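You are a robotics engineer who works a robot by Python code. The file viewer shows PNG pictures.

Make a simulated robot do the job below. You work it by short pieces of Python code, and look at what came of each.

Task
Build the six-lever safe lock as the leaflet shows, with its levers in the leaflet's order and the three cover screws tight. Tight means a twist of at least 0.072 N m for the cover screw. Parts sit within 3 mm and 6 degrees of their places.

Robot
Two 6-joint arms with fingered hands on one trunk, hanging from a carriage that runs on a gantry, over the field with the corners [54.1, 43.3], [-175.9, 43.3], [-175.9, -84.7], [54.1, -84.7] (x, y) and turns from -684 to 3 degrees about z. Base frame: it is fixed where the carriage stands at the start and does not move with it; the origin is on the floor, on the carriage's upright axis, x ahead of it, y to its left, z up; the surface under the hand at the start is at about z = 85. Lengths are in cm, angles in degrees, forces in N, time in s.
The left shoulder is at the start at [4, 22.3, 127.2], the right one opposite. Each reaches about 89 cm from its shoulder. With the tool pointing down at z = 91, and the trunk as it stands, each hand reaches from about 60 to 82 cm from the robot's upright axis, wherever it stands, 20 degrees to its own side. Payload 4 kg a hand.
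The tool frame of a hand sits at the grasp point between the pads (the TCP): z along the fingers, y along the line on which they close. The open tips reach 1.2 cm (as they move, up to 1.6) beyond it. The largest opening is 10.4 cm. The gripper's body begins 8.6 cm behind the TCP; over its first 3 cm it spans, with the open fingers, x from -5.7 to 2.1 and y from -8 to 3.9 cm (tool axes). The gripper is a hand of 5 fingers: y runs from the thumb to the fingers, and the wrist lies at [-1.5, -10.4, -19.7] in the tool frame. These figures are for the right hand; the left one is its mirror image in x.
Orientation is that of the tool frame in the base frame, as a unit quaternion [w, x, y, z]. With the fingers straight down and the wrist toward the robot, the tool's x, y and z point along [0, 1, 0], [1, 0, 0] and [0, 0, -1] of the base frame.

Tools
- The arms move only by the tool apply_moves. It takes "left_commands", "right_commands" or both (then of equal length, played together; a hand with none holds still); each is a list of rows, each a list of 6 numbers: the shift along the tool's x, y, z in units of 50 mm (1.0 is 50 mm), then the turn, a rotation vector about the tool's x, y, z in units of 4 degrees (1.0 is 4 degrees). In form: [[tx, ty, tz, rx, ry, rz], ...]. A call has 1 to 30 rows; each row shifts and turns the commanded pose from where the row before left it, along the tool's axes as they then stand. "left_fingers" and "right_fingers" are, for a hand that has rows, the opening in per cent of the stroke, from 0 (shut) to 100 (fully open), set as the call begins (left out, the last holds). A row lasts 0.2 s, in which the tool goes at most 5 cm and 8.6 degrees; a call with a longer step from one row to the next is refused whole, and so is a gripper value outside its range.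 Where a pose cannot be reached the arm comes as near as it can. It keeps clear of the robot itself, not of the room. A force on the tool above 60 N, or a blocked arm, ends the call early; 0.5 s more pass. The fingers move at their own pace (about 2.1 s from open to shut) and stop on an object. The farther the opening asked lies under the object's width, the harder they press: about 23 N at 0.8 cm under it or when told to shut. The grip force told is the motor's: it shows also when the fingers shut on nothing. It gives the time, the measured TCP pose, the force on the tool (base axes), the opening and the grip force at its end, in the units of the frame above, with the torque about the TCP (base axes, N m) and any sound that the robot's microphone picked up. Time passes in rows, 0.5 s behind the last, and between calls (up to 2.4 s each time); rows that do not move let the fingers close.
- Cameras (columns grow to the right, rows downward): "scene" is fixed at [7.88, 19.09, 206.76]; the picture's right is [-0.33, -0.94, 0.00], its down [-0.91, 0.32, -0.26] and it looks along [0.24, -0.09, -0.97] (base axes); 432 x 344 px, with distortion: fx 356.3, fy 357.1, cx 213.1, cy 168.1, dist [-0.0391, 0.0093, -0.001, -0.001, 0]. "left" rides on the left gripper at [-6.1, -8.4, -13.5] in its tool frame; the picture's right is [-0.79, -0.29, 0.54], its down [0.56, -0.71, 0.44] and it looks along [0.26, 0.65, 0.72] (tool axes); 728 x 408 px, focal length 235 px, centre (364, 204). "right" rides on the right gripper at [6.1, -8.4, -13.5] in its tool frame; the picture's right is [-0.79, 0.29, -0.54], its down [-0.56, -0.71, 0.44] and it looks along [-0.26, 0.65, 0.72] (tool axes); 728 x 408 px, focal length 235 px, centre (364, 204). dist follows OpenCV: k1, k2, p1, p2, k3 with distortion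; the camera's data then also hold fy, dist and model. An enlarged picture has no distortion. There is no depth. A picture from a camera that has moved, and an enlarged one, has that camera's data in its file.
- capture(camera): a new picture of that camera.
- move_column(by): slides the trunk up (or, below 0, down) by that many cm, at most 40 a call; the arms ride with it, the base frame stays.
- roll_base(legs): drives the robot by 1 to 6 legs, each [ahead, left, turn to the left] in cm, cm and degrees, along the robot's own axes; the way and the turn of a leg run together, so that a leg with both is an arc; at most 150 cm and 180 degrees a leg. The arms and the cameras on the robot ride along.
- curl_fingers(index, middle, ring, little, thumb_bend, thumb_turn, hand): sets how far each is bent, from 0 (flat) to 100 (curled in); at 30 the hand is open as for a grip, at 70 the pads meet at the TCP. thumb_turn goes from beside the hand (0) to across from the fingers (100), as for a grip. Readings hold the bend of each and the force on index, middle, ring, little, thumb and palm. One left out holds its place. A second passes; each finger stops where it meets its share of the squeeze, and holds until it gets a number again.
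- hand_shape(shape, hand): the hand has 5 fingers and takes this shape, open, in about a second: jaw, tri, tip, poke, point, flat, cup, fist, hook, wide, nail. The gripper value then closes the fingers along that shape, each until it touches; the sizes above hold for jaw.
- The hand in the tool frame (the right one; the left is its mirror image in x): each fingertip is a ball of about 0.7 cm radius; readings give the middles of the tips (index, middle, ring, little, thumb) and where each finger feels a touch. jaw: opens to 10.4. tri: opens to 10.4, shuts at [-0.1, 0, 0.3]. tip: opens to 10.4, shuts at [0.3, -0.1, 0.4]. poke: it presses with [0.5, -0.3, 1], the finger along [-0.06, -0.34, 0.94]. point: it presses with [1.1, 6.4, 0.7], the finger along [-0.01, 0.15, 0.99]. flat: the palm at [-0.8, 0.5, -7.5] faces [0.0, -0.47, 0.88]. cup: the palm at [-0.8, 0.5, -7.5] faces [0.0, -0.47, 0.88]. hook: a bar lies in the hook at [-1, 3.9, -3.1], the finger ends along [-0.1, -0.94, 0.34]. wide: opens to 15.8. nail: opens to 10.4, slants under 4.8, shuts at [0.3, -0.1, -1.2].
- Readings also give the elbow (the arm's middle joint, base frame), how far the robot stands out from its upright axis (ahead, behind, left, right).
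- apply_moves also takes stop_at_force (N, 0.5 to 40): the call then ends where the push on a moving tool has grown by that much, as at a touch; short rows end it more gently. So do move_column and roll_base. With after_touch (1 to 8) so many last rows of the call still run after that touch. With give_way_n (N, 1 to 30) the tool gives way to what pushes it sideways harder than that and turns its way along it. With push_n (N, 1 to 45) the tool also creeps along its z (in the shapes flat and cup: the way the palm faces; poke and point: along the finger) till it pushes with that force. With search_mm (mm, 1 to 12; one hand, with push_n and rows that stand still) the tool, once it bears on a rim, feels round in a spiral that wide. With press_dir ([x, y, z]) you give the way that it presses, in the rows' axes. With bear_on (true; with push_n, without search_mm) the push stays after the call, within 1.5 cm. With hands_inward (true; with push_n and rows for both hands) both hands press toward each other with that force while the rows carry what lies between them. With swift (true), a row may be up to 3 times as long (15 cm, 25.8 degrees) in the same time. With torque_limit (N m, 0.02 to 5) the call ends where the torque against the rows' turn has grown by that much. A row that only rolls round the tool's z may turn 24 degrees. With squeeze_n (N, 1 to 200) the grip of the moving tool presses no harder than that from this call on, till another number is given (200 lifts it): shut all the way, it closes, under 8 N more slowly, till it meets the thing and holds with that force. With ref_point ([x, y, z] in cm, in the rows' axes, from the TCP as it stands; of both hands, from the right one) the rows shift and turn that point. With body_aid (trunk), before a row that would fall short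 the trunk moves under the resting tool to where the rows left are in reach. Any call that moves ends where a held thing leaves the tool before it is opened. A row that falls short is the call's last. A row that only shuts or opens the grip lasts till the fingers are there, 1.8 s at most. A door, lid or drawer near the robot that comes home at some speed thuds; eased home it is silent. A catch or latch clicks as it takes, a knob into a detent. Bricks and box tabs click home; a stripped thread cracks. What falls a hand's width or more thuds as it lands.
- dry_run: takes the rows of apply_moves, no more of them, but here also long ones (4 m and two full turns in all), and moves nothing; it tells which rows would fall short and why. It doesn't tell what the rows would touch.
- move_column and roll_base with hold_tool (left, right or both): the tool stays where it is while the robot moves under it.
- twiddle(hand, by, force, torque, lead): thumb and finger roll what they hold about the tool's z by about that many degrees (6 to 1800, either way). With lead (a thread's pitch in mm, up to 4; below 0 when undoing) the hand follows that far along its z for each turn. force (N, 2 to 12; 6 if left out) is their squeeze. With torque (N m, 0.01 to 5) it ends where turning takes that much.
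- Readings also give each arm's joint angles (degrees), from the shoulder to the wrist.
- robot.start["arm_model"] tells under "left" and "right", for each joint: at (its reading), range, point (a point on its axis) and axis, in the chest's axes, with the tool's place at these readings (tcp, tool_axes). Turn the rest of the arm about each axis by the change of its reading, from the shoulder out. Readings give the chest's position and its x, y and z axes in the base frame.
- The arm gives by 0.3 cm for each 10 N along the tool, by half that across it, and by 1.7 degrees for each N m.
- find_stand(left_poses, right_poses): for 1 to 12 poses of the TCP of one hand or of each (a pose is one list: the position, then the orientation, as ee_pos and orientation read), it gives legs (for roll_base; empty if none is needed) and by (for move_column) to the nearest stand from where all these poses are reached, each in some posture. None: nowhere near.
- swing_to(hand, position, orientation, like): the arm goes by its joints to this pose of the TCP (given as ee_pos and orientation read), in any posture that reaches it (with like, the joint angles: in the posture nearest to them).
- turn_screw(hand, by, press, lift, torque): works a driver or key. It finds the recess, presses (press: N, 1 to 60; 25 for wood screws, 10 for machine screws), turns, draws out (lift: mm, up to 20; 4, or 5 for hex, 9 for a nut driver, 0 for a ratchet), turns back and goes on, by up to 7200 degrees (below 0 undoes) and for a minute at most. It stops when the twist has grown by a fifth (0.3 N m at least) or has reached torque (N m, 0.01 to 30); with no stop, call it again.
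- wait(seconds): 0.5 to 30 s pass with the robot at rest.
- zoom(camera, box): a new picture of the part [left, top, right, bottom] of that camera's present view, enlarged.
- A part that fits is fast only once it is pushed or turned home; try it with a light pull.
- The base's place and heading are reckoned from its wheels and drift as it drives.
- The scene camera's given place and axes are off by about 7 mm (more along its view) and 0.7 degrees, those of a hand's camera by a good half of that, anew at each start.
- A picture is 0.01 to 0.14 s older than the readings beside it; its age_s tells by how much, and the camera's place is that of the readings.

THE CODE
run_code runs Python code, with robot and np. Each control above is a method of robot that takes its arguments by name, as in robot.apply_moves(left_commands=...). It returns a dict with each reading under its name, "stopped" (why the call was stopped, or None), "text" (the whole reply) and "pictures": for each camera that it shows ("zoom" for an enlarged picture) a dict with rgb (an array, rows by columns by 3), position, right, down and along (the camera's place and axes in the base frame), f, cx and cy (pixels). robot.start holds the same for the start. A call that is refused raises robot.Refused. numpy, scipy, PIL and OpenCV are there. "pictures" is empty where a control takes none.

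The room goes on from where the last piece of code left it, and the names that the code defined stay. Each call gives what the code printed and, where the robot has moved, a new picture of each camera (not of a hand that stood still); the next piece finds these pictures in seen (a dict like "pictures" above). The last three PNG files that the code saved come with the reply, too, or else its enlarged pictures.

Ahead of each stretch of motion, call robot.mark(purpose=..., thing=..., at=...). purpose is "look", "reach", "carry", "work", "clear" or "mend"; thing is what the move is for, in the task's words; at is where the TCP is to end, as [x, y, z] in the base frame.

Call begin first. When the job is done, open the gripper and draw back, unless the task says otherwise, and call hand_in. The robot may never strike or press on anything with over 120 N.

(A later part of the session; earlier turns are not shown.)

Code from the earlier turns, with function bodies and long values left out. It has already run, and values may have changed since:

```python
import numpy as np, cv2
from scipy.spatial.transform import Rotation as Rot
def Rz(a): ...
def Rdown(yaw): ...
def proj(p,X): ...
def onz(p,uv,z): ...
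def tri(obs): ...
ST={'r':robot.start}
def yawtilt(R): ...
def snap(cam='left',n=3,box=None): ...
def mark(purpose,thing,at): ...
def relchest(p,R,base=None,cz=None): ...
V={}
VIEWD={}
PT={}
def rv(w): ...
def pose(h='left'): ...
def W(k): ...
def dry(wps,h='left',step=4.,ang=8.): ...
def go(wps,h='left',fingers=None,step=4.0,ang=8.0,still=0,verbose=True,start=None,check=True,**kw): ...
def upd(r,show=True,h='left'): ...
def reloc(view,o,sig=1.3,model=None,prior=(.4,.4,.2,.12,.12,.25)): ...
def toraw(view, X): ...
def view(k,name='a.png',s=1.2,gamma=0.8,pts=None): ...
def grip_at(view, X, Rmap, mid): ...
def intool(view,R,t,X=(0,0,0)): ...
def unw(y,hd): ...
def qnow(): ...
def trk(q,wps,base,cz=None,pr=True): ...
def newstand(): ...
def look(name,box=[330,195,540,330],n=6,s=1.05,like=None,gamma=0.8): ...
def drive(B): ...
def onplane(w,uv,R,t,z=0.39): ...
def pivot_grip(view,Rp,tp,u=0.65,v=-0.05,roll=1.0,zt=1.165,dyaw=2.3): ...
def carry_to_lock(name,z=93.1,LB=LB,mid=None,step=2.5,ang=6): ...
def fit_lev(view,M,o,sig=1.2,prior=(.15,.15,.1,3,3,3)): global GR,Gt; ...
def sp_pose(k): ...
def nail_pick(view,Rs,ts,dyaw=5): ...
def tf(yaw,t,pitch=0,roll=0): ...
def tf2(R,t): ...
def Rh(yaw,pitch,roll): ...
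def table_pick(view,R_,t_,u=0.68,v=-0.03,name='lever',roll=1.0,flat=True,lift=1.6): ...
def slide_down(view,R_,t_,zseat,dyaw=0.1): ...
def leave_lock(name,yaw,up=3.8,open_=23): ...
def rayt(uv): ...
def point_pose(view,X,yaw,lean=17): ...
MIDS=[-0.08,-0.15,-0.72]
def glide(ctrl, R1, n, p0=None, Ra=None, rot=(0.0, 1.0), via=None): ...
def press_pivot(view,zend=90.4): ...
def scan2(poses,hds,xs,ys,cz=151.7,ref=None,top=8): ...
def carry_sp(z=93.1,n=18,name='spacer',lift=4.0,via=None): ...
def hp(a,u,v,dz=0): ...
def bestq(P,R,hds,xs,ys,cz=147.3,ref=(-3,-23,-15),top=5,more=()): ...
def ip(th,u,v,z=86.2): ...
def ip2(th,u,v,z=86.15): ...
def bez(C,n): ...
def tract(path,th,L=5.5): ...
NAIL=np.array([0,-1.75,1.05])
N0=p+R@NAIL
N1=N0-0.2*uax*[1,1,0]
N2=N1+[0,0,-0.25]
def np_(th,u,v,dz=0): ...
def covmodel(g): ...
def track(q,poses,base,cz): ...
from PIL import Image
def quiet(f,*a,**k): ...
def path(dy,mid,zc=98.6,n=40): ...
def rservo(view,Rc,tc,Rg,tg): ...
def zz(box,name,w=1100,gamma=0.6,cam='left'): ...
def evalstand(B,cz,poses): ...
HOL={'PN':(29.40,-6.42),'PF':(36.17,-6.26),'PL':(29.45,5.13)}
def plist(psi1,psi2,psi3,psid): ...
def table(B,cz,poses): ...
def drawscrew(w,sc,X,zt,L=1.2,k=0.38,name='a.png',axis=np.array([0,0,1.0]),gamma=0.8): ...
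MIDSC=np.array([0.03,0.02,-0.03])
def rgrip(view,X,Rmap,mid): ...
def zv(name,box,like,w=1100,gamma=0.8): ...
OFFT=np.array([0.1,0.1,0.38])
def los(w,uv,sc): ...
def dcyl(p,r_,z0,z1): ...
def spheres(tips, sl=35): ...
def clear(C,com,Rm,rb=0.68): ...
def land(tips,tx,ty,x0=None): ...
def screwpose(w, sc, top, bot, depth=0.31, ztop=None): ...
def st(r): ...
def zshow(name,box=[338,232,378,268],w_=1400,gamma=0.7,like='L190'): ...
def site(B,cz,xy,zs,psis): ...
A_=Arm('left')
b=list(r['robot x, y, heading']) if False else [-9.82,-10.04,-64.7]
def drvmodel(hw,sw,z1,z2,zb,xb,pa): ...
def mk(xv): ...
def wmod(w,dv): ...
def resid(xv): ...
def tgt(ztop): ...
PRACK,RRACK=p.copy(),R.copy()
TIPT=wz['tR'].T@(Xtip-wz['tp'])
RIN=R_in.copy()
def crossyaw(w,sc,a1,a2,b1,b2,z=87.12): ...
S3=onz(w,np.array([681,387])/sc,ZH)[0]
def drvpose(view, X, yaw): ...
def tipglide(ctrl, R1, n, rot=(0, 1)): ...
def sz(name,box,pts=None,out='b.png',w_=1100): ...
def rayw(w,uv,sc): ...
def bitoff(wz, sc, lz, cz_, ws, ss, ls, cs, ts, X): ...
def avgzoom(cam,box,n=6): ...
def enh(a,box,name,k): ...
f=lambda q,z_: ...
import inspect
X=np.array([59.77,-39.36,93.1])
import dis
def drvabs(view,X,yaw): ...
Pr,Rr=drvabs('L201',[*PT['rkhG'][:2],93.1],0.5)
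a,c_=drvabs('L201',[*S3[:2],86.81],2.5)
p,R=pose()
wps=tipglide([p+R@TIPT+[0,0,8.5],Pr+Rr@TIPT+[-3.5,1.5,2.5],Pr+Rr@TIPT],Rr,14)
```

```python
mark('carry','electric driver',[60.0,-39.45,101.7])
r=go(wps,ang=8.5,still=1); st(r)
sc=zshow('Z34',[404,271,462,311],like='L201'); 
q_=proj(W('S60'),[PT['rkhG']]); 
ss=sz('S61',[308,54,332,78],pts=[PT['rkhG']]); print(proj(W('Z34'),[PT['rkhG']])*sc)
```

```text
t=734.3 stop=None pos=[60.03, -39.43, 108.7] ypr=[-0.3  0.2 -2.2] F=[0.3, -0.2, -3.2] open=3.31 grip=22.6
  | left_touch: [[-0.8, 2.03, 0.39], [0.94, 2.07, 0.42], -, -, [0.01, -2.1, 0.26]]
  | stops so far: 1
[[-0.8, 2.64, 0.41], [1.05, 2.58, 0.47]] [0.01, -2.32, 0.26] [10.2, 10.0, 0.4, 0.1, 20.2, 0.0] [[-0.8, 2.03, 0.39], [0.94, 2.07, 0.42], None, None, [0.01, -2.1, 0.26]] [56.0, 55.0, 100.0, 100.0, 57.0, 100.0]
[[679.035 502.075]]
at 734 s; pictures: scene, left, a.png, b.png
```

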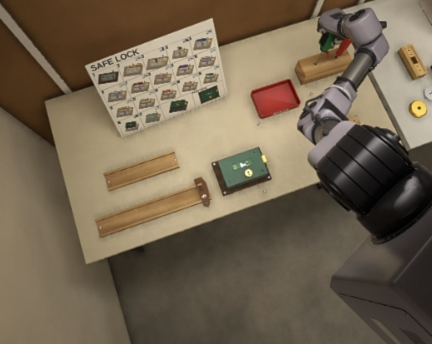

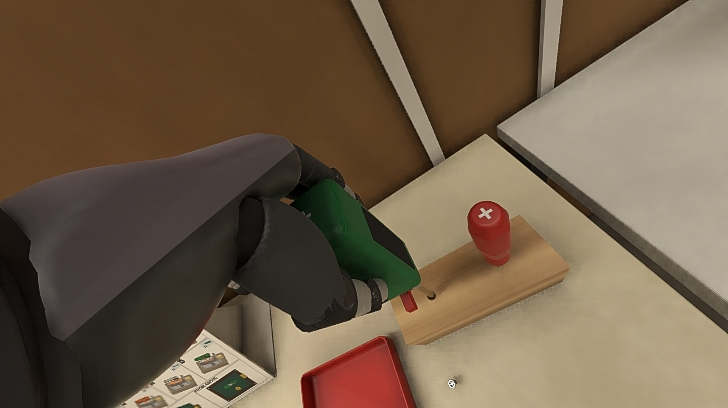

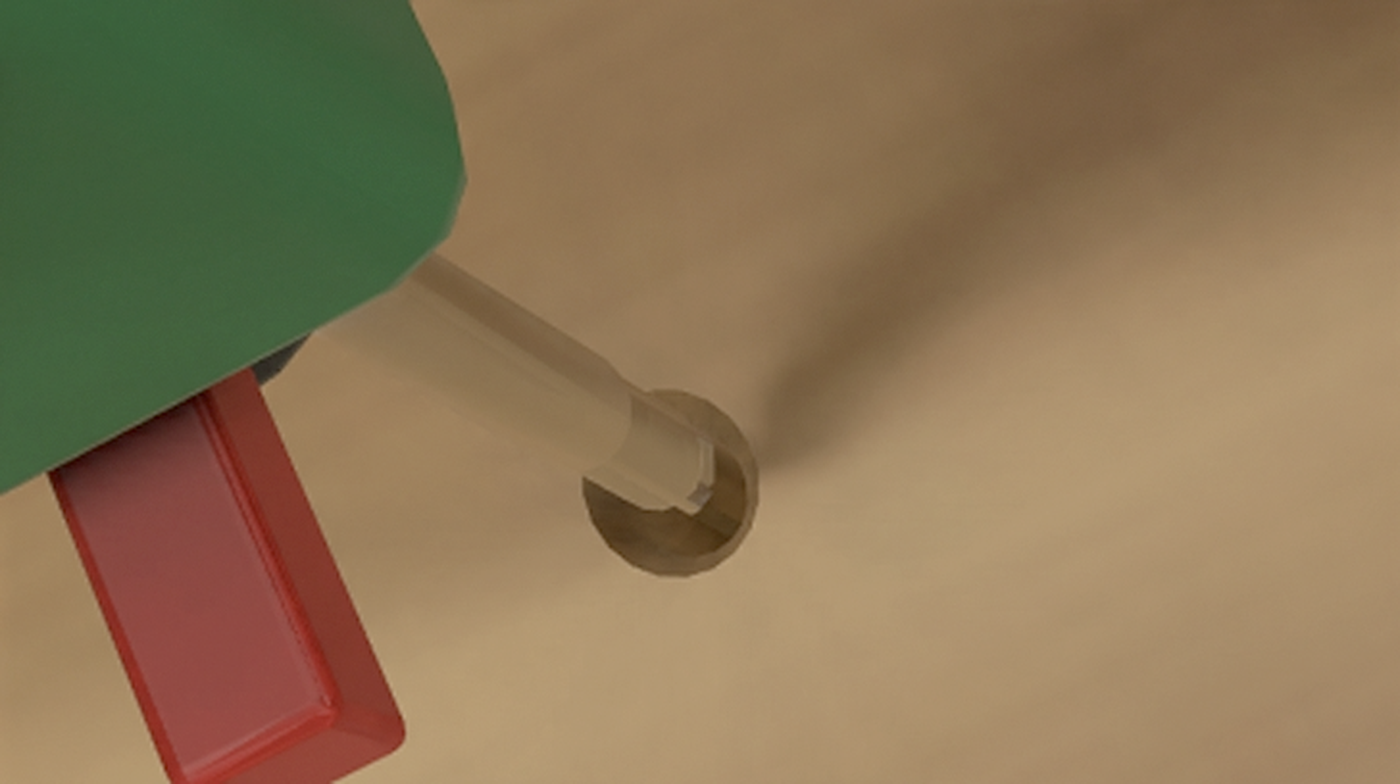

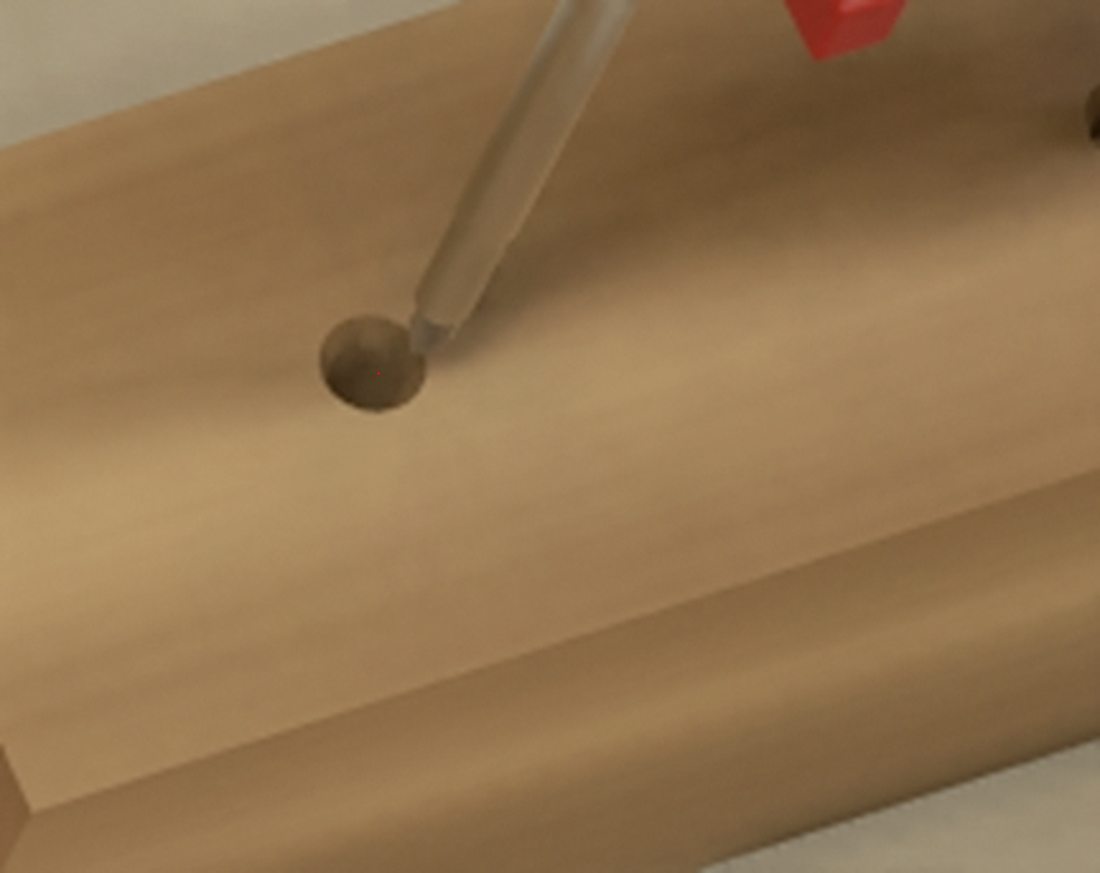

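```python
ax,o1,o2=bitoff(W('Z34'),sc,((380,295),(668,470)),(671,483),W('S61'),ss,((595,0),(440,315)),(373,363),(423,352),PT['rkhG'])
```

```text
axis [-0.025 -0.006 -1.   ] at mark [-0.286 -0.262  0.   ] tip [-0.283 -0.265  0.503] [-0.274 -0.259  0.503] shift px [ 8. 19.] [ 6. 11.]
at 734 s; pictures: none, as the robot has not moved
```

```python
p,R=pose()
def upright(ax):
    v=np.cross(ax,[0,0,-1.]); return Rot.from_rotvec(v/np.linalg.norm(v)*np.arcsin(np.linalg.norm(v))).as_matrix()
tip=p+R@TIPT; R1=upright(ax)@R; t1=tip-np.array([o2[0],o2[1],0])
P1=t1-R1@TIPT; print(P1,yawtilt(R1))
wps=[(P1+[0,0,-0.1],R1,0.25),(P1+[0,0,-1.5],R1,0.45),(P1+[0,0,-6.0],R1,0.6),(P1+[0,0,-7.4],R1,0.25)]
r=go(wps,stop_at_force=3.0); st(r)
```

```text
[ 59.925 -39.389 108.661] [-0.655 -1.181 -1.885]
t=738.9 stop=stopped in row 19 (left hand): the force on the tool changed by as much as was asked; the commanded pose now lies on the row's line, as far along as the tool got pos=[59.96, -39.38, 101.8] ypr=[-0.5 -1.1 -1.9] F=[-0.7, -0.3, -1.6] open=3.31 grip=22.9
  | left_touch: [[-0.76, 2.17, 0.38], [0.97, 2.15, 0.33], [1.84, -0.69, -4.81], -, [-0.07, -2.1, 0.33]]
  | stops so far: 1
  | stopped in row 19 (left hand): the force on the tool changed by as much as was asked; the commanded pose now lies on the row's line, as far along as the tool got
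[[-0.8, 2.64, 0.41], [1.05, 2.58, 0.47]] [0.01, -2.32, 0.26] [10.3, 9.8, 0.3, 0.0, 20.4, 0.1] [[-0.76, 2.17, 0.38], [0.97, 2.15, 0.33], [1.84, -0.69, -4.81], None, [-0.07, -2.1, 0.33]] [56.0, 56.0, 100.0, 100.0, 57.0, 100.0]
at 739 s; pictures: scene, left
```

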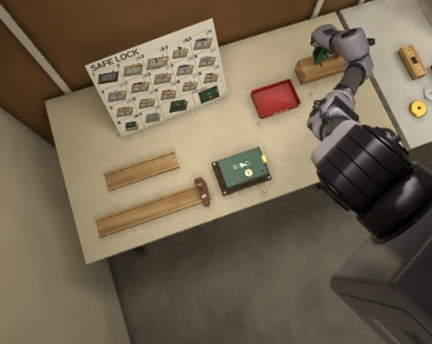

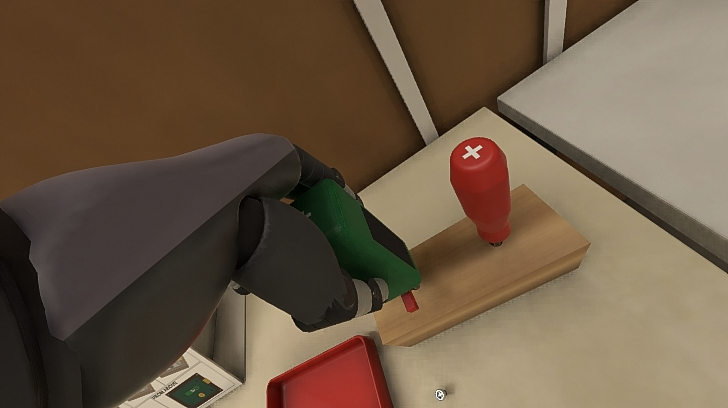

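```python
PRACK2,RRACK2=pose(); QRACK2=qnow().copy(); print(PRACK2,yawtilt(RRACK2),ST['r']['chest position'],b)
print(HOL); 
def chk(B,cz,P,yaw,q0=None):
    p1,R1=relchest(np.array(P,float),Rdown(yaw),B,cz); best=None
    for q_ in ([qnow()] if q0 is None else [q0])+[np.array([10,10,70,-25,-60,70.]),np.array([-10,5,90,-10,-80,60.])]:
        qn,e=A_.ik(p1,R1,q_,it=80)
        if e<0.05 and qn[4]<0: return qn
    return None
for cz in (159.9,156,153):
    print('cz',cz)
    for nm,P in (('s3',(51.7,-35.7,86.0)),('s2',(46.9,-12.4,86.0)),('s1',(23.2,-5.6,86.0)),('PF',(36.2,-6.3,93)),('PN',(29.4,-6.4,93)),('PL',(29.4,5.1,93))):
        out=[]
        for yaw in (0,20,40,60):
            q=chk(b,cz,P,yaw); out.append('--' if q is None else str(q.round(0).astype(int).tolist())+' m%d'%A_.margin(q))
        print(nm,out)
```

```text
[ 59.936 -39.162 101.889] [-0.592 -1.174 -1.699] [-9.81, -10.23, 159.86] [-9.82, -10.04, -64.7]
{'PN': (29.4, -6.42), 'PF': (36.17, -6.26), 'PL': (29.45, 5.13)}
cz 159.9
s3 ['--', '--', '--', '--']
s2 ['[-13, 16, 52, -38, -31, 102] m38', '[-8, 14, 51, -34, -46, 112] m36', '[-2, 12, 46, -28, -57, 122] m35', '[6, 12, 38, -21, -66, 133] m35']
s1 ['[-37, -2, 68, -72, -36, 126] m21', '[-33, -5, 69, -61, -49, 129] m17', '[-29, -7, 69, -50, -61, 135] m16', '[-24, -6, 69, -38, -72, 144] m16']
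PF ['[-38, 12, 87, -39, -44, 100] m28', '[-33, 9, 87, -35, -59, 110] m32', '[-28, 8, 86, -29, -73, 120] m30', '[-22, 9, 84, -21, -85, 133] m29']
PN ['[-41, 3, 89, -49, -43, 103] m24', '[-37, 0, 89, -45, -58, 112] m23', '[-32, -1, 88, -39, -72, 122] m21', '[-27, 0, 87, -30, -85, 134] m22']
PL ['[-54, 12, 85, -57, -34, 125] m12', '[-50, 8, 88, -44, -48, 124] m16', '[-46, 7, 91, -34, -63, 130] m20', '[-41, 8, 92, -23, -76, 139] m24']
cz 156
s3 ['[29, 9, 9, -53, -31, 106] m7', '--', '--', '--']
s2 ['[-18, 18, 67, -30, -40, 94] m40', '[-13, 15, 65, -28, -54, 106] m38', '[-8, 14, 61, -24, -66, 117] m36', '[-1, 14, 56, -17, -76, 130] m36']
s1 ['[-42, -3, 80, -65, -39, 116] m19', '[-38, -6, 81, -57, -52, 121] m16', '[-33, -8, 81, -48, -66, 129] m15', '[-29, -7, 81, -38, -78, 139] m15']
PF ['[-42, 14, 97, -34, -49, 96] m24', '[-37, 10, 97, -32, -65, 106] m29', '[-31, 9, 96, -28, -79, 117] m32', '[-25, 10, 94, -20, -92, 131] m23']
PN ['[-45, 3, 99, -45, -48, 97] m20', '[-40, 0, 99, -43, -62, 106] m22', '[-35, -1, 98, -38, -77, 118] m21', '[-30, 0, 97, -30, -90, 131] m22']
PL ['[-59, 14, 95, -52, -38, 119] m6', '[-55, 9, 98, -41, -53, 121] m11', '[-50, 8, 100, -32, -68, 127] m15', '[-45, 9, 102, -22, -82, 138] m20']
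cz 153
s3 ['[20, 8, 35, -37, -43, 88] m31', '[30, 7, 18, -41, -50, 109] m16', '--', '--']
s2 ['[-22, 19, 77, -25, -45, 90] m42', '[-17, 17, 75, -25, -60, 103] m39', '[-11, 15, 71, -21, -72, 115] m38', '[-4, 15, 66, -15, -83, 128] m32']
s1 ['[-46, -4, 89, -61, -41, 109] m18', '[-41, -8, 89, -55, -55, 116] m15', '[-36, -9, 89, -48, -69, 125] m14', '[-32, -8, 89, -38, -82, 136] m14']
PF ['[-45, 15, 104, -32, -54, 94] m21', '[-39, 12, 104, -30, -69, 104] m27', '[-33, 10, 103, -26, -83, 116] m31', '[-27, 11, 101, -19, -97, 130] m18']
PN ['[-48, 3, 106, -42, -51, 93] m18', '[-43, -1, 106, -41, -66, 103] m22', '[-37, -2, 105, -38, -81, 114] m21', '[-31, 0, 104, -30, -95, 128] m20']
PL ['[-63, 15, 102, -48, -41, 117] m2', '[-58, 10, 106, -39, -56, 118] m7', '[-53, 9, 107, -31, -71, 126] m12', '[-48, 10, 109, -21, -86, 137] m17']
at 739 s; pictures: none, as the robot has not moved
```

```python
for cz in (151,149,147):
    print('cz',cz)
    for nm,P in (('s3',(51.7,-35.7,87.3)),('s2',(46.9,-12.4,87.3)),('PF',(36.2,-6.3,94)),('PN',(29.4,-6.4,94)),('PL',(29.4,5.1,94))):
        out=[]
        for yaw in (0,20,40,60):
            q=chk(b,cz,P,yaw); out.append('--' if q is None else str(q.round(0).astype(int).tolist())+' m%d'%A_.margin(q))
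        print(nm,out)
print([k for k in V][-60:])
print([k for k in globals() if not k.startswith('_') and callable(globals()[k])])
```

```text
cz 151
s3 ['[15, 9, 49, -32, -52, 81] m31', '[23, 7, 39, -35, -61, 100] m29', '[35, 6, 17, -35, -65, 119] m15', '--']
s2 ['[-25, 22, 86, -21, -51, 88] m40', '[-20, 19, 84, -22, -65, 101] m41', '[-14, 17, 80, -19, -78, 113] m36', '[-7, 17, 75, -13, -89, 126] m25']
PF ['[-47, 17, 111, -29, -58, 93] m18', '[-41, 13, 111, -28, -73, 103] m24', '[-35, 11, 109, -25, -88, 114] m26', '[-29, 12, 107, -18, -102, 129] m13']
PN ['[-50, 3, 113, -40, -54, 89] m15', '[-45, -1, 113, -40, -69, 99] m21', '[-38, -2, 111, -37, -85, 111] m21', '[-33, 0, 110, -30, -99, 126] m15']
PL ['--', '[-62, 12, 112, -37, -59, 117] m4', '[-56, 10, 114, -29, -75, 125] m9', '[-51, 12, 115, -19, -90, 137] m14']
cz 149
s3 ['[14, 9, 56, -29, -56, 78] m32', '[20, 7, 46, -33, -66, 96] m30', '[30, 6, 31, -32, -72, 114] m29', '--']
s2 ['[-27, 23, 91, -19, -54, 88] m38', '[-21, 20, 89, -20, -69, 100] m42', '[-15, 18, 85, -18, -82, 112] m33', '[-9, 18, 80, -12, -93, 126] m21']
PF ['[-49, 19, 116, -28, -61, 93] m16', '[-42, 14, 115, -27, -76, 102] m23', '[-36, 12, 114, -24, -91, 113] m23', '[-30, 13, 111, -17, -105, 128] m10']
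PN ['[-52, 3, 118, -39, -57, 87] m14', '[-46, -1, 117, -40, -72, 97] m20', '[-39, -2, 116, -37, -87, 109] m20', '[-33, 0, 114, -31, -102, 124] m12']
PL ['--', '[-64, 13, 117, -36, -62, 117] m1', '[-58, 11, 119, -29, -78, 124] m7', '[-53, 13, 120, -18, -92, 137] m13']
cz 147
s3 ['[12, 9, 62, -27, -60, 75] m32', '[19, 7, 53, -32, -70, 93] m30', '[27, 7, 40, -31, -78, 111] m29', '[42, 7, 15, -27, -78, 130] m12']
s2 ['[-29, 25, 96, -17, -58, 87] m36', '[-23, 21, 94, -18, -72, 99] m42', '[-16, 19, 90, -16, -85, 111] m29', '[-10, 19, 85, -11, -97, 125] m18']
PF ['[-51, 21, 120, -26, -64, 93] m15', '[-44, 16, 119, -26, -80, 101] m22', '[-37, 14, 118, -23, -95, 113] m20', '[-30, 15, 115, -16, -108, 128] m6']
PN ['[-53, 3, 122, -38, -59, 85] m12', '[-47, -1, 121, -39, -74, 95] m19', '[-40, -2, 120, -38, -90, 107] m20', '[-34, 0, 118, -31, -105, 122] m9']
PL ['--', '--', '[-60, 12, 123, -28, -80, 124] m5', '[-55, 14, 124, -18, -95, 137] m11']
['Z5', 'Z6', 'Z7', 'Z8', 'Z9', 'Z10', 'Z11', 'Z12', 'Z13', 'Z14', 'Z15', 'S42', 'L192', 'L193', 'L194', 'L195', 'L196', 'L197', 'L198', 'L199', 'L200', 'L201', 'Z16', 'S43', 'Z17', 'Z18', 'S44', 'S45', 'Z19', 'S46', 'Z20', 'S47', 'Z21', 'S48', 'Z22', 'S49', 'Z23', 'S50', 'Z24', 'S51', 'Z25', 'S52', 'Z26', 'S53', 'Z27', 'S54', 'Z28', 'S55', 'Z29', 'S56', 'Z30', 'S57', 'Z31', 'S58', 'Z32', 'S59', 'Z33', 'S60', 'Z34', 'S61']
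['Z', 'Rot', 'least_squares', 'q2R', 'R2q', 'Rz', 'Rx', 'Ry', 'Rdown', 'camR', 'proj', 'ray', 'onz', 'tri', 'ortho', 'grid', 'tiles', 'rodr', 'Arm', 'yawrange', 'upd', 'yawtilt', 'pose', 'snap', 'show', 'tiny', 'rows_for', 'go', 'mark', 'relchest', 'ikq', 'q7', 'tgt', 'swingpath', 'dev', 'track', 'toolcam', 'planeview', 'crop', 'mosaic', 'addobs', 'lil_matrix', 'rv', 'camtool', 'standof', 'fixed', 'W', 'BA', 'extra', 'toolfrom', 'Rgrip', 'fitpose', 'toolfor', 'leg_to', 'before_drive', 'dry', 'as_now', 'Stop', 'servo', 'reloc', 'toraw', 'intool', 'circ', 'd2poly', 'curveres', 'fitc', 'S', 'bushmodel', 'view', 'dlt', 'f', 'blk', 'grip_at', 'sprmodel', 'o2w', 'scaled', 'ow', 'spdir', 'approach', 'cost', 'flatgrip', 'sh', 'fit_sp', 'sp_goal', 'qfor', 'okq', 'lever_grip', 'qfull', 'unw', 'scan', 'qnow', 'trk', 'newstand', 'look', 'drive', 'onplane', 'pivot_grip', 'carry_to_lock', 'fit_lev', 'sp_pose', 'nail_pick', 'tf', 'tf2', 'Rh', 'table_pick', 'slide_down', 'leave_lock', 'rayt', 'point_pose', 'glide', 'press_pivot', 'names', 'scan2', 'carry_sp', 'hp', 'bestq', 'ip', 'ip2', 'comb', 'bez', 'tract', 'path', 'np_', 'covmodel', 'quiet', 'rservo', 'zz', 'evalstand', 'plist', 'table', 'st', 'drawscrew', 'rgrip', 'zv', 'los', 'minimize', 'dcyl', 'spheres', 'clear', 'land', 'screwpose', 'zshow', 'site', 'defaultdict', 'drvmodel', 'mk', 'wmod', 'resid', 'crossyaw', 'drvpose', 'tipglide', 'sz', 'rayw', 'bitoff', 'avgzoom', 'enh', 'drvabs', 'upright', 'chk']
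at 739 s; pictures: none, as the robot has not moved
```

```python
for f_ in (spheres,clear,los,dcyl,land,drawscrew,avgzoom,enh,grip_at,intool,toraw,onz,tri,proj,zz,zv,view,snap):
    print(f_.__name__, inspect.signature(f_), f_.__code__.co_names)
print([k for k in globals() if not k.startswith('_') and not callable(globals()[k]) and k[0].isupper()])
print(MIDS, OFFT)
print(V['L150'].keys())
```

```text
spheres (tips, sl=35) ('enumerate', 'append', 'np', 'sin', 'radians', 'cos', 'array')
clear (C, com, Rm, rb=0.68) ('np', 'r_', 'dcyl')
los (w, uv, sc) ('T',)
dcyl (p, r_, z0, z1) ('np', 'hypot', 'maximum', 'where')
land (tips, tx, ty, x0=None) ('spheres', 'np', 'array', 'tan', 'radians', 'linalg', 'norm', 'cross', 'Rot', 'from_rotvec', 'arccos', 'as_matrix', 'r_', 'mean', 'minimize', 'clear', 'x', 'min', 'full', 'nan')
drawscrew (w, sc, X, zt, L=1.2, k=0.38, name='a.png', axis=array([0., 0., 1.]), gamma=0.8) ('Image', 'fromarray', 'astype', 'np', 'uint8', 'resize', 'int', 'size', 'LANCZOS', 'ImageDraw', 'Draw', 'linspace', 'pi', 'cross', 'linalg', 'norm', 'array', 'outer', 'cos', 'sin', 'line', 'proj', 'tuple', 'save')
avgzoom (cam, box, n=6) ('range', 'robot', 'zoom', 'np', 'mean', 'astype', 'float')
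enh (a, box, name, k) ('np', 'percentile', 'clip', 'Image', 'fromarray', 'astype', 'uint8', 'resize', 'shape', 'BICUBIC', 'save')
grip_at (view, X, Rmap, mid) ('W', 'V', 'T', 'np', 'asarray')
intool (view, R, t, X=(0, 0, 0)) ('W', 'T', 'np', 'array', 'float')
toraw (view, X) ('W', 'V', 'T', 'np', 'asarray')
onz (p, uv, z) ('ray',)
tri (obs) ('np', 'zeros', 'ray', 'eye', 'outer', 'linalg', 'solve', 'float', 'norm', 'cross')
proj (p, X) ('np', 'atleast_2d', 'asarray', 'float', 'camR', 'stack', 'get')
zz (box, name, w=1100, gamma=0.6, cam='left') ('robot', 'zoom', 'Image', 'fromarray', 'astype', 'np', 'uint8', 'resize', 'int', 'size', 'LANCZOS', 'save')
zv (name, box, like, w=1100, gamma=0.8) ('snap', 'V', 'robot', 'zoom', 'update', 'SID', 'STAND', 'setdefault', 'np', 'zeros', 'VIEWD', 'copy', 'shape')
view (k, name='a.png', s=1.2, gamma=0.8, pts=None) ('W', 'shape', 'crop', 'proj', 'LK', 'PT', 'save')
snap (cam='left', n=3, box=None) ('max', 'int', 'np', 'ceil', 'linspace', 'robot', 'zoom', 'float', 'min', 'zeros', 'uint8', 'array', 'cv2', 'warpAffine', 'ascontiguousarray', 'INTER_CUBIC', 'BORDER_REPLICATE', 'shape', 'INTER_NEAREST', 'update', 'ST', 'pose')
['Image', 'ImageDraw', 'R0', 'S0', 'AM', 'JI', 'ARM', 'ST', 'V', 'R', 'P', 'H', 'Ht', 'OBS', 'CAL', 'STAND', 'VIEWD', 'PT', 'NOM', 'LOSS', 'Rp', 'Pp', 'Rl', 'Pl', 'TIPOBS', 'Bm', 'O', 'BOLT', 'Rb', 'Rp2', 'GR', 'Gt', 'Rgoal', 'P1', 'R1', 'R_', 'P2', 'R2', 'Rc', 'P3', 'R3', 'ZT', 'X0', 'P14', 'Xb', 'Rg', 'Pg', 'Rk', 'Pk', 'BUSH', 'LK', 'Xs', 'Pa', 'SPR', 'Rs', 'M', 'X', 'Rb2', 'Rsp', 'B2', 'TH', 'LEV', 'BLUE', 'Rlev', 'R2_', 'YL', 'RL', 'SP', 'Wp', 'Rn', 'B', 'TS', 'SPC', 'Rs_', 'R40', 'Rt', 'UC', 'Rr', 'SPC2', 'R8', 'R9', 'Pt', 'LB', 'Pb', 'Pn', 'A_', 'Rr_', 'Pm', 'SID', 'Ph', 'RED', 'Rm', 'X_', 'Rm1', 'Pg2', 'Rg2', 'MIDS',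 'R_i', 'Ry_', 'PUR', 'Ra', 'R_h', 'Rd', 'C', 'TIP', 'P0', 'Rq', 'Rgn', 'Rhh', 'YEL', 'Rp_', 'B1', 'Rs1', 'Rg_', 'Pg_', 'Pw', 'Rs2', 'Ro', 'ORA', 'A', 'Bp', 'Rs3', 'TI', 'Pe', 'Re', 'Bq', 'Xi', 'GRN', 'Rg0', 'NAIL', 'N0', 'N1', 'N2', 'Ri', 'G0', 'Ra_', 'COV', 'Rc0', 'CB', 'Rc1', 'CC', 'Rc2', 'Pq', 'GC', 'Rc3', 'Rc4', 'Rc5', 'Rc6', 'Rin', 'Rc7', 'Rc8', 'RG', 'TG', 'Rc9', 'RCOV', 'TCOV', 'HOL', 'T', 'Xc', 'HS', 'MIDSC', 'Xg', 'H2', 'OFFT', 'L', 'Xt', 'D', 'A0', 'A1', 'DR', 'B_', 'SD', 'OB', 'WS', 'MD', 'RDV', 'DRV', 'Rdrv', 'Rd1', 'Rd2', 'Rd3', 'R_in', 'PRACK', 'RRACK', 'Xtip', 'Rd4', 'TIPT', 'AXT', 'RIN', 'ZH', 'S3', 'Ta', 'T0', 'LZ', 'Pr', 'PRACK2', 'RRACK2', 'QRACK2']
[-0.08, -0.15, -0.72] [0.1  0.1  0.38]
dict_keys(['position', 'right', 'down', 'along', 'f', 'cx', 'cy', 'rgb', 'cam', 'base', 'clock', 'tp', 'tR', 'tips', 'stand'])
at 739 s; pictures: none, as the robot has not moved
```

```python
print('NAIL',NAIL,'N0',N0,'N1',N1,'N2',N2,'MIDSC',MIDSC)
import dis
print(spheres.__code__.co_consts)
for k in V:
    t=V[k].get('tips')
    if t is not None and k.startswith('L'):
        t=np.array(t)
        if t[4][2]<-0.3: print(k,round(V[k]['clock']),t[0],t[1],t[4],V[k]['rgb'].shape, V[k]['tp'].round(1))
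```

```text
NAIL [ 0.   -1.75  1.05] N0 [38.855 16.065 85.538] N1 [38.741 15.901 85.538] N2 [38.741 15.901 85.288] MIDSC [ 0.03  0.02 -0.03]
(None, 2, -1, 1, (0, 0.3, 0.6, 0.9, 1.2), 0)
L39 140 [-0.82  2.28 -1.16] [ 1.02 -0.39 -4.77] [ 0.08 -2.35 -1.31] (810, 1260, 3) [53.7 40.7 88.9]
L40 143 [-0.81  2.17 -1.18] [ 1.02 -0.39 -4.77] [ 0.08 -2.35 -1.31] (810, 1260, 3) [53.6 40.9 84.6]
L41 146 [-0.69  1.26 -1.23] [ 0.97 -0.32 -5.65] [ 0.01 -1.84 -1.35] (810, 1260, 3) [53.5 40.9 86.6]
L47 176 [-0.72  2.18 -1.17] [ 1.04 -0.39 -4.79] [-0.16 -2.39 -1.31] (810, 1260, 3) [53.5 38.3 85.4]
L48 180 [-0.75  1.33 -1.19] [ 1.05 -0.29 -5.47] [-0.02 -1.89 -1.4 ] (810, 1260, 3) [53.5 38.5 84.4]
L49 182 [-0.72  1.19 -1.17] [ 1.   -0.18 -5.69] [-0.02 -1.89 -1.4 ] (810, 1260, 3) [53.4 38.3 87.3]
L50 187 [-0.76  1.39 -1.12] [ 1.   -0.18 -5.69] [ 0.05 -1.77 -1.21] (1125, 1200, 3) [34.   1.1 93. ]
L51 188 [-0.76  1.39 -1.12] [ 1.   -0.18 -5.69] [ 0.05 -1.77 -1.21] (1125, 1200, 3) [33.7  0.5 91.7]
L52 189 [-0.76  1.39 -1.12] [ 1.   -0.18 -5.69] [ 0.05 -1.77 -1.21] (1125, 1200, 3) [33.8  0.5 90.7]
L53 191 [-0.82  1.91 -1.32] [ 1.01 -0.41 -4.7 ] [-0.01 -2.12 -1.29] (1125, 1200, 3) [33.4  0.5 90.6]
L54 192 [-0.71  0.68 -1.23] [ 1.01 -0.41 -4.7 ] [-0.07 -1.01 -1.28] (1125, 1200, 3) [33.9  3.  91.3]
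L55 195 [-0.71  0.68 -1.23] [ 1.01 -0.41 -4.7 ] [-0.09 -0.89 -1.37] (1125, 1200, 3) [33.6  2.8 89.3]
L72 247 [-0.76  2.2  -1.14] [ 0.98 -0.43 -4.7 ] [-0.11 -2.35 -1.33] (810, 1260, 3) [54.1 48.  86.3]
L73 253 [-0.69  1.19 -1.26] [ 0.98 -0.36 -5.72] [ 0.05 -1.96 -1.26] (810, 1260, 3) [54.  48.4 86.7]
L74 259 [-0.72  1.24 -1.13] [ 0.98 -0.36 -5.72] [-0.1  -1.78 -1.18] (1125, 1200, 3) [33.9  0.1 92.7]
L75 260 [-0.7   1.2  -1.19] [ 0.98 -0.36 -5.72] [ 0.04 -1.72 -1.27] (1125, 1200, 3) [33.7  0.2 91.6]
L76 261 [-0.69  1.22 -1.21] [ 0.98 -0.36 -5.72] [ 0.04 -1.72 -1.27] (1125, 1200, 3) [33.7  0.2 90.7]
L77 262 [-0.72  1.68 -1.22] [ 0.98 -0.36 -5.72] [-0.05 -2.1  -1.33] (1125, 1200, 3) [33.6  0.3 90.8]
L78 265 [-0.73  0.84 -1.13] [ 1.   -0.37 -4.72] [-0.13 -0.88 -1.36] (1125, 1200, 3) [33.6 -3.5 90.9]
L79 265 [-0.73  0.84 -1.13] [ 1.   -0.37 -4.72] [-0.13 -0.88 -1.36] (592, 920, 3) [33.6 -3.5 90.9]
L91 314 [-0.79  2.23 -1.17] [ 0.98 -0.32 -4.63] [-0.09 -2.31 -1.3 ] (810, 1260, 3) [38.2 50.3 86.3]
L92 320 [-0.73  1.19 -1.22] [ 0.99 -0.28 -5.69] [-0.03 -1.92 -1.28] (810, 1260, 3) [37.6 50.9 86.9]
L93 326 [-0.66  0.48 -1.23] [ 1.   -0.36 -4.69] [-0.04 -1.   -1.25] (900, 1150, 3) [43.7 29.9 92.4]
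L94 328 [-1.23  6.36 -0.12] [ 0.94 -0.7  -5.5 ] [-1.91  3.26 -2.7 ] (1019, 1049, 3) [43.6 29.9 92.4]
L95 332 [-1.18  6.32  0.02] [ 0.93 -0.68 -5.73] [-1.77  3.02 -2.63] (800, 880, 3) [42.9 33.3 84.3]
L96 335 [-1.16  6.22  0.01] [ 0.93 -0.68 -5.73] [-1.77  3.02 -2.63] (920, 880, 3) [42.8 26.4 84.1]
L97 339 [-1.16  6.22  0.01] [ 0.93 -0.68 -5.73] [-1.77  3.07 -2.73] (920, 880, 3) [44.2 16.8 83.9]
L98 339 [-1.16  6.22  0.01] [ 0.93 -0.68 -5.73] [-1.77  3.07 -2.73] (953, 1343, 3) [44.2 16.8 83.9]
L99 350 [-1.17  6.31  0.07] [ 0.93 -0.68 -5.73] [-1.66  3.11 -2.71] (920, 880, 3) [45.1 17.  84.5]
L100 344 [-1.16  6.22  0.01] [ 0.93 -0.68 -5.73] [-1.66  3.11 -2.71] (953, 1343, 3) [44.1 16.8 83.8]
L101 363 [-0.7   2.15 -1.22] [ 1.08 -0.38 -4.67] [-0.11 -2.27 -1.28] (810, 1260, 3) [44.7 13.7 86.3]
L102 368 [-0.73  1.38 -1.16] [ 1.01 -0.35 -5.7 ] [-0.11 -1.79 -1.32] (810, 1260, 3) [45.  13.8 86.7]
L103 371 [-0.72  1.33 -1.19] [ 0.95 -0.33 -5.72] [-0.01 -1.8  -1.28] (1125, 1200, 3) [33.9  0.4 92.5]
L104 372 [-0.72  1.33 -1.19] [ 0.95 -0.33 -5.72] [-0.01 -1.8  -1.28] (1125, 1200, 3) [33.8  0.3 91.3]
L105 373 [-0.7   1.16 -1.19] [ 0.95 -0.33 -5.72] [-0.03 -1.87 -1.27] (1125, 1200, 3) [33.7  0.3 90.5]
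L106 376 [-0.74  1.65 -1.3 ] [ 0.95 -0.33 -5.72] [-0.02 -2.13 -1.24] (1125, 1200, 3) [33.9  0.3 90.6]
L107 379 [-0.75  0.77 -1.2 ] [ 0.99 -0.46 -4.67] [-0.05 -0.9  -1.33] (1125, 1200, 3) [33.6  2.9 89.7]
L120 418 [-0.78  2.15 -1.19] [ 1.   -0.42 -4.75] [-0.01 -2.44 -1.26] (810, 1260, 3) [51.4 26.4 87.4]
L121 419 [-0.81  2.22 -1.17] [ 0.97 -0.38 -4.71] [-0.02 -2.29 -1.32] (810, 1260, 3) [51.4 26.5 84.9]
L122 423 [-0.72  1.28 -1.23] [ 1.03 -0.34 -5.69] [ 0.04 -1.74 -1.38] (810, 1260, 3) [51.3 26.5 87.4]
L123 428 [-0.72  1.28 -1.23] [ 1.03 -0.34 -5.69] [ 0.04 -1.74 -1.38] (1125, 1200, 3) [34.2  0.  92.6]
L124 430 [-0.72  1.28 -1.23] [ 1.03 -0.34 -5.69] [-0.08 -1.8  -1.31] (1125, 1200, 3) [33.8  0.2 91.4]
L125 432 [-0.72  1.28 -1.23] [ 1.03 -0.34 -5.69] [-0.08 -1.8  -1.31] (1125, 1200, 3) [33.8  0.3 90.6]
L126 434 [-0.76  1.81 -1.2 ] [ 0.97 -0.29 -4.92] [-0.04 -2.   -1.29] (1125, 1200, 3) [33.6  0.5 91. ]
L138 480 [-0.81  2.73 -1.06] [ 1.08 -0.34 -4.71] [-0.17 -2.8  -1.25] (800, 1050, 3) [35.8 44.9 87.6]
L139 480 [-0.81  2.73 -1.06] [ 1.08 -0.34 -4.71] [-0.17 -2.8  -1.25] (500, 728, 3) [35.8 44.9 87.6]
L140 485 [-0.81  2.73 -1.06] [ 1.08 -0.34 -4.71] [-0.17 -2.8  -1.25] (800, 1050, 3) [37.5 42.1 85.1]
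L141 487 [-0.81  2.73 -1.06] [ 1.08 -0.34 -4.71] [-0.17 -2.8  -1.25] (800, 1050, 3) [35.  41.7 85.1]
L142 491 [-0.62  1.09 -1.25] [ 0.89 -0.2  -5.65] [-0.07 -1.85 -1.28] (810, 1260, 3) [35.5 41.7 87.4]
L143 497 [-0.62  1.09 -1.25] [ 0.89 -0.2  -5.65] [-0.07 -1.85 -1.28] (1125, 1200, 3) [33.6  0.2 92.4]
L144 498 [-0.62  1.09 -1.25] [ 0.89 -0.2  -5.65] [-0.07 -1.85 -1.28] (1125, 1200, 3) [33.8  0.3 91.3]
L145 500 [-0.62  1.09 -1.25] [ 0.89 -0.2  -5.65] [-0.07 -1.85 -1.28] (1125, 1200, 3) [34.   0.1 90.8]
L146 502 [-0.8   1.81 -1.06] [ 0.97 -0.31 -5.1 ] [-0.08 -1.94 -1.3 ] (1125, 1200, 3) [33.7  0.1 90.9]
at 739 s; pictures: none, as the robot has not moved
```

```python
Image.fromarray(((V['L55']['rgb']/255.)**0.6*255).astype(np.uint8)).save('a.png')
Image.fromarray(((V['L93']['rgb']/255.)**0.6*255).astype(np.uint8)).save('b.png')
Image.fromarray(((V['L122']['rgb']/255.)**0.6*255).astype(np.uint8)).save('c.png')
```

```text
at 739 s; pictures: a.png, b.png, c.png
```

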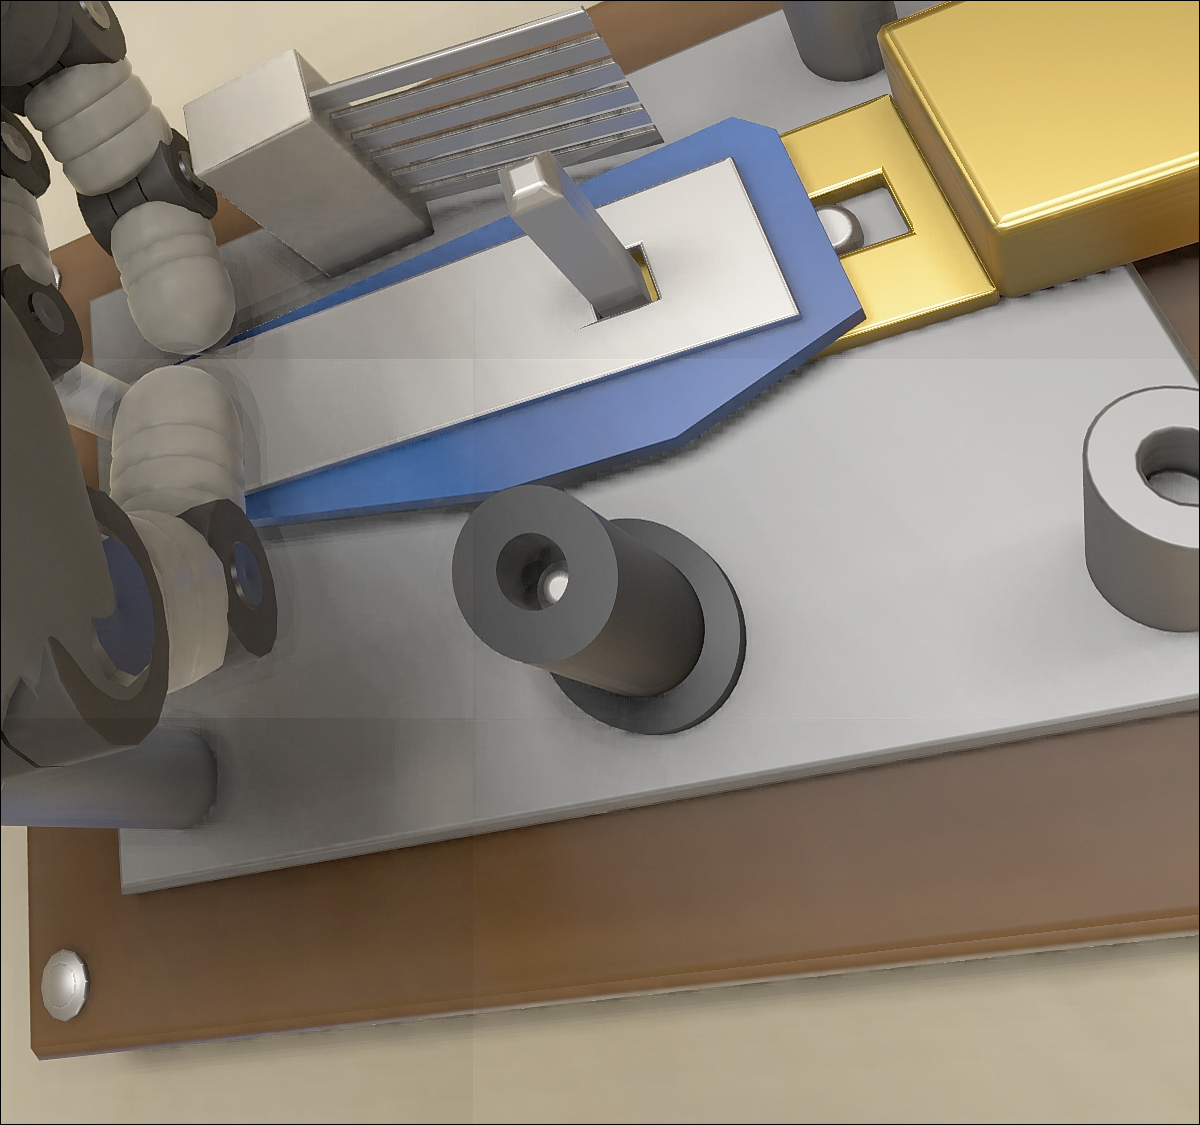

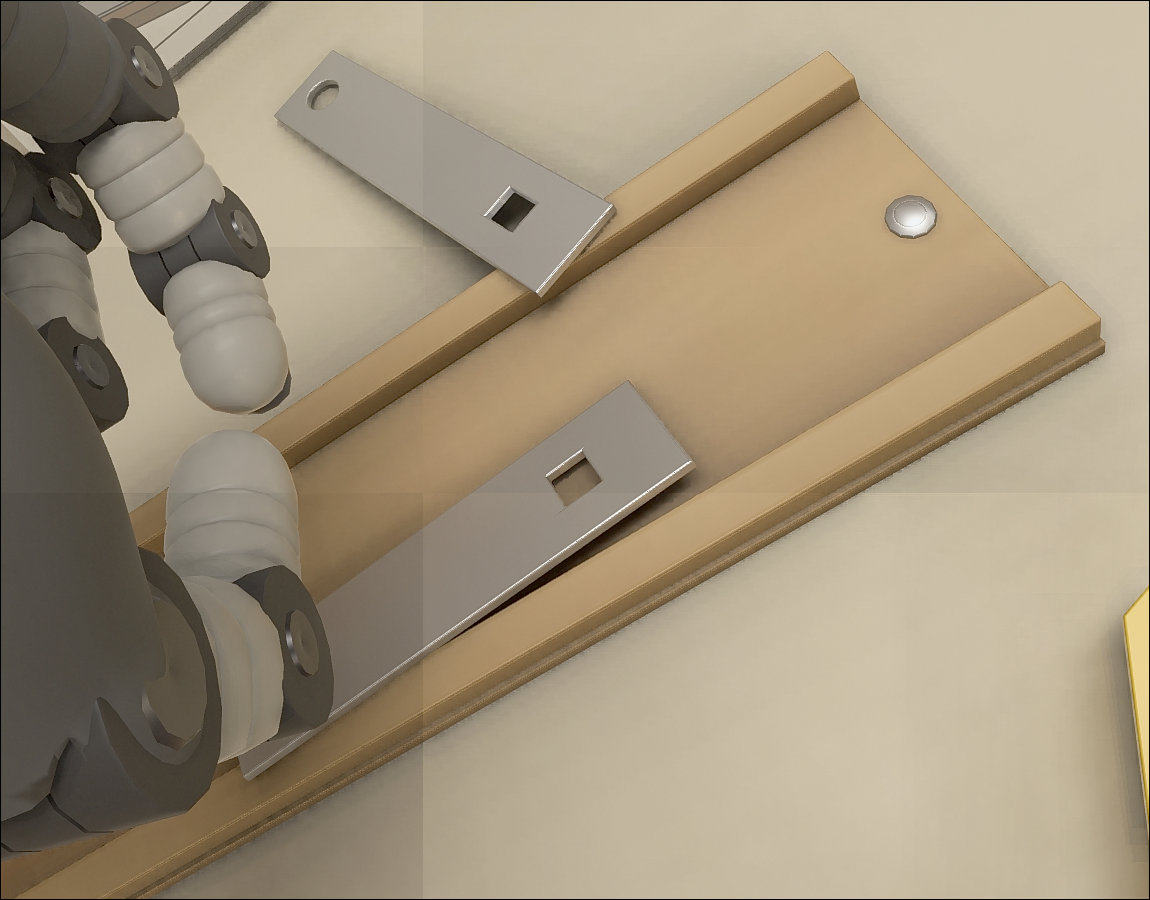

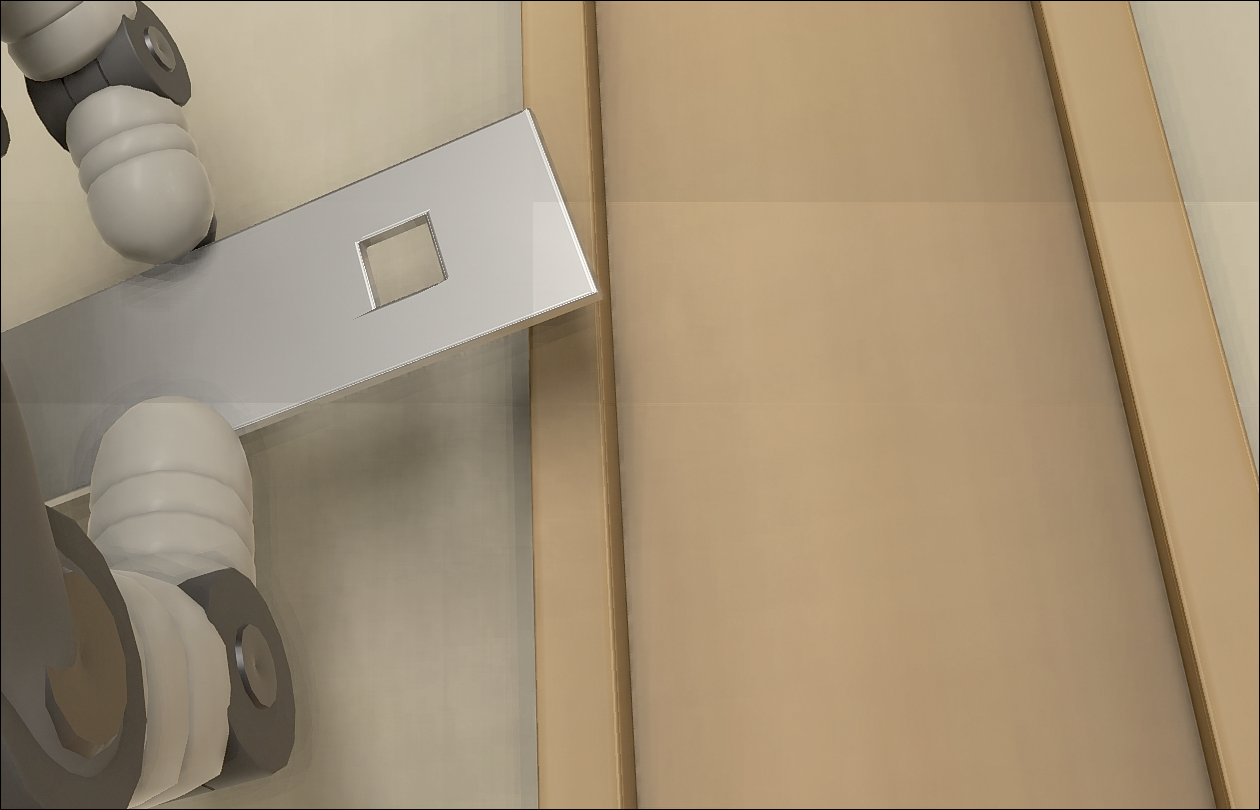

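```python
p,R=pose(); mark('clear','electric driver',[p[0]-0.5,p[1],111.8])
r=go([(p+[0,0,0.02],R,5),(p+[0,0,0.04],R,5),(p+[0,0,0.06],R,5),(p+[0,0.15,0.8],R,5),(p+[0,0.3,3],R,5),(p+[0,0.3,6],R,5),(p+[0,0.3,8.6],R,5),(p+[-0.4,0.5,10.0],R,5)],fingers=62); st(r)
mark('reach','screw',[51.4,-35.4,85.9])
r=upd(robot.hand_shape(shape='nail',hand='left')); st(r)
ss=sz('S62',[300,30,345,80],pts=[PT['rkhG']])
```

```text
t=742.1 stop=None pos=[59.56, -38.78, 111.6] ypr=[-0.5 -1.3 -1.9] F=[-1.1, -0.6, -0.5] open=6.37 grip=0.0
  | stops so far: 1
[[-0.87, 3.84, 0.45], [0.96, 3.91, 0.4]] [0.05, -4.09, 0.3] [0.0, 0.1, 0.0, 0.0, 0.0, 0.1] None [45.0, 45.0, 95.0, 96.0, 46.0, 99.0]
t=743.0 stop=None pos=[59.59, -38.78, 111.6] ypr=[-0.3 -1.2 -1.9] F=[0.1, -0.4, 0.1] open=9.91 grip=0.0
  | stops so far: 1
[[-1.13, 5.72, 0.34], [0.97, -0.34, -4.3]] [-0.01, -6.08, 0.19] [0.0, 0.0, 0.1, 0.0, 0.0, 0.0] None [32.0, 90.0, 95.0, 96.0, 33.0, 98.0]
at 743 s; pictures: scene, left, b.png
```

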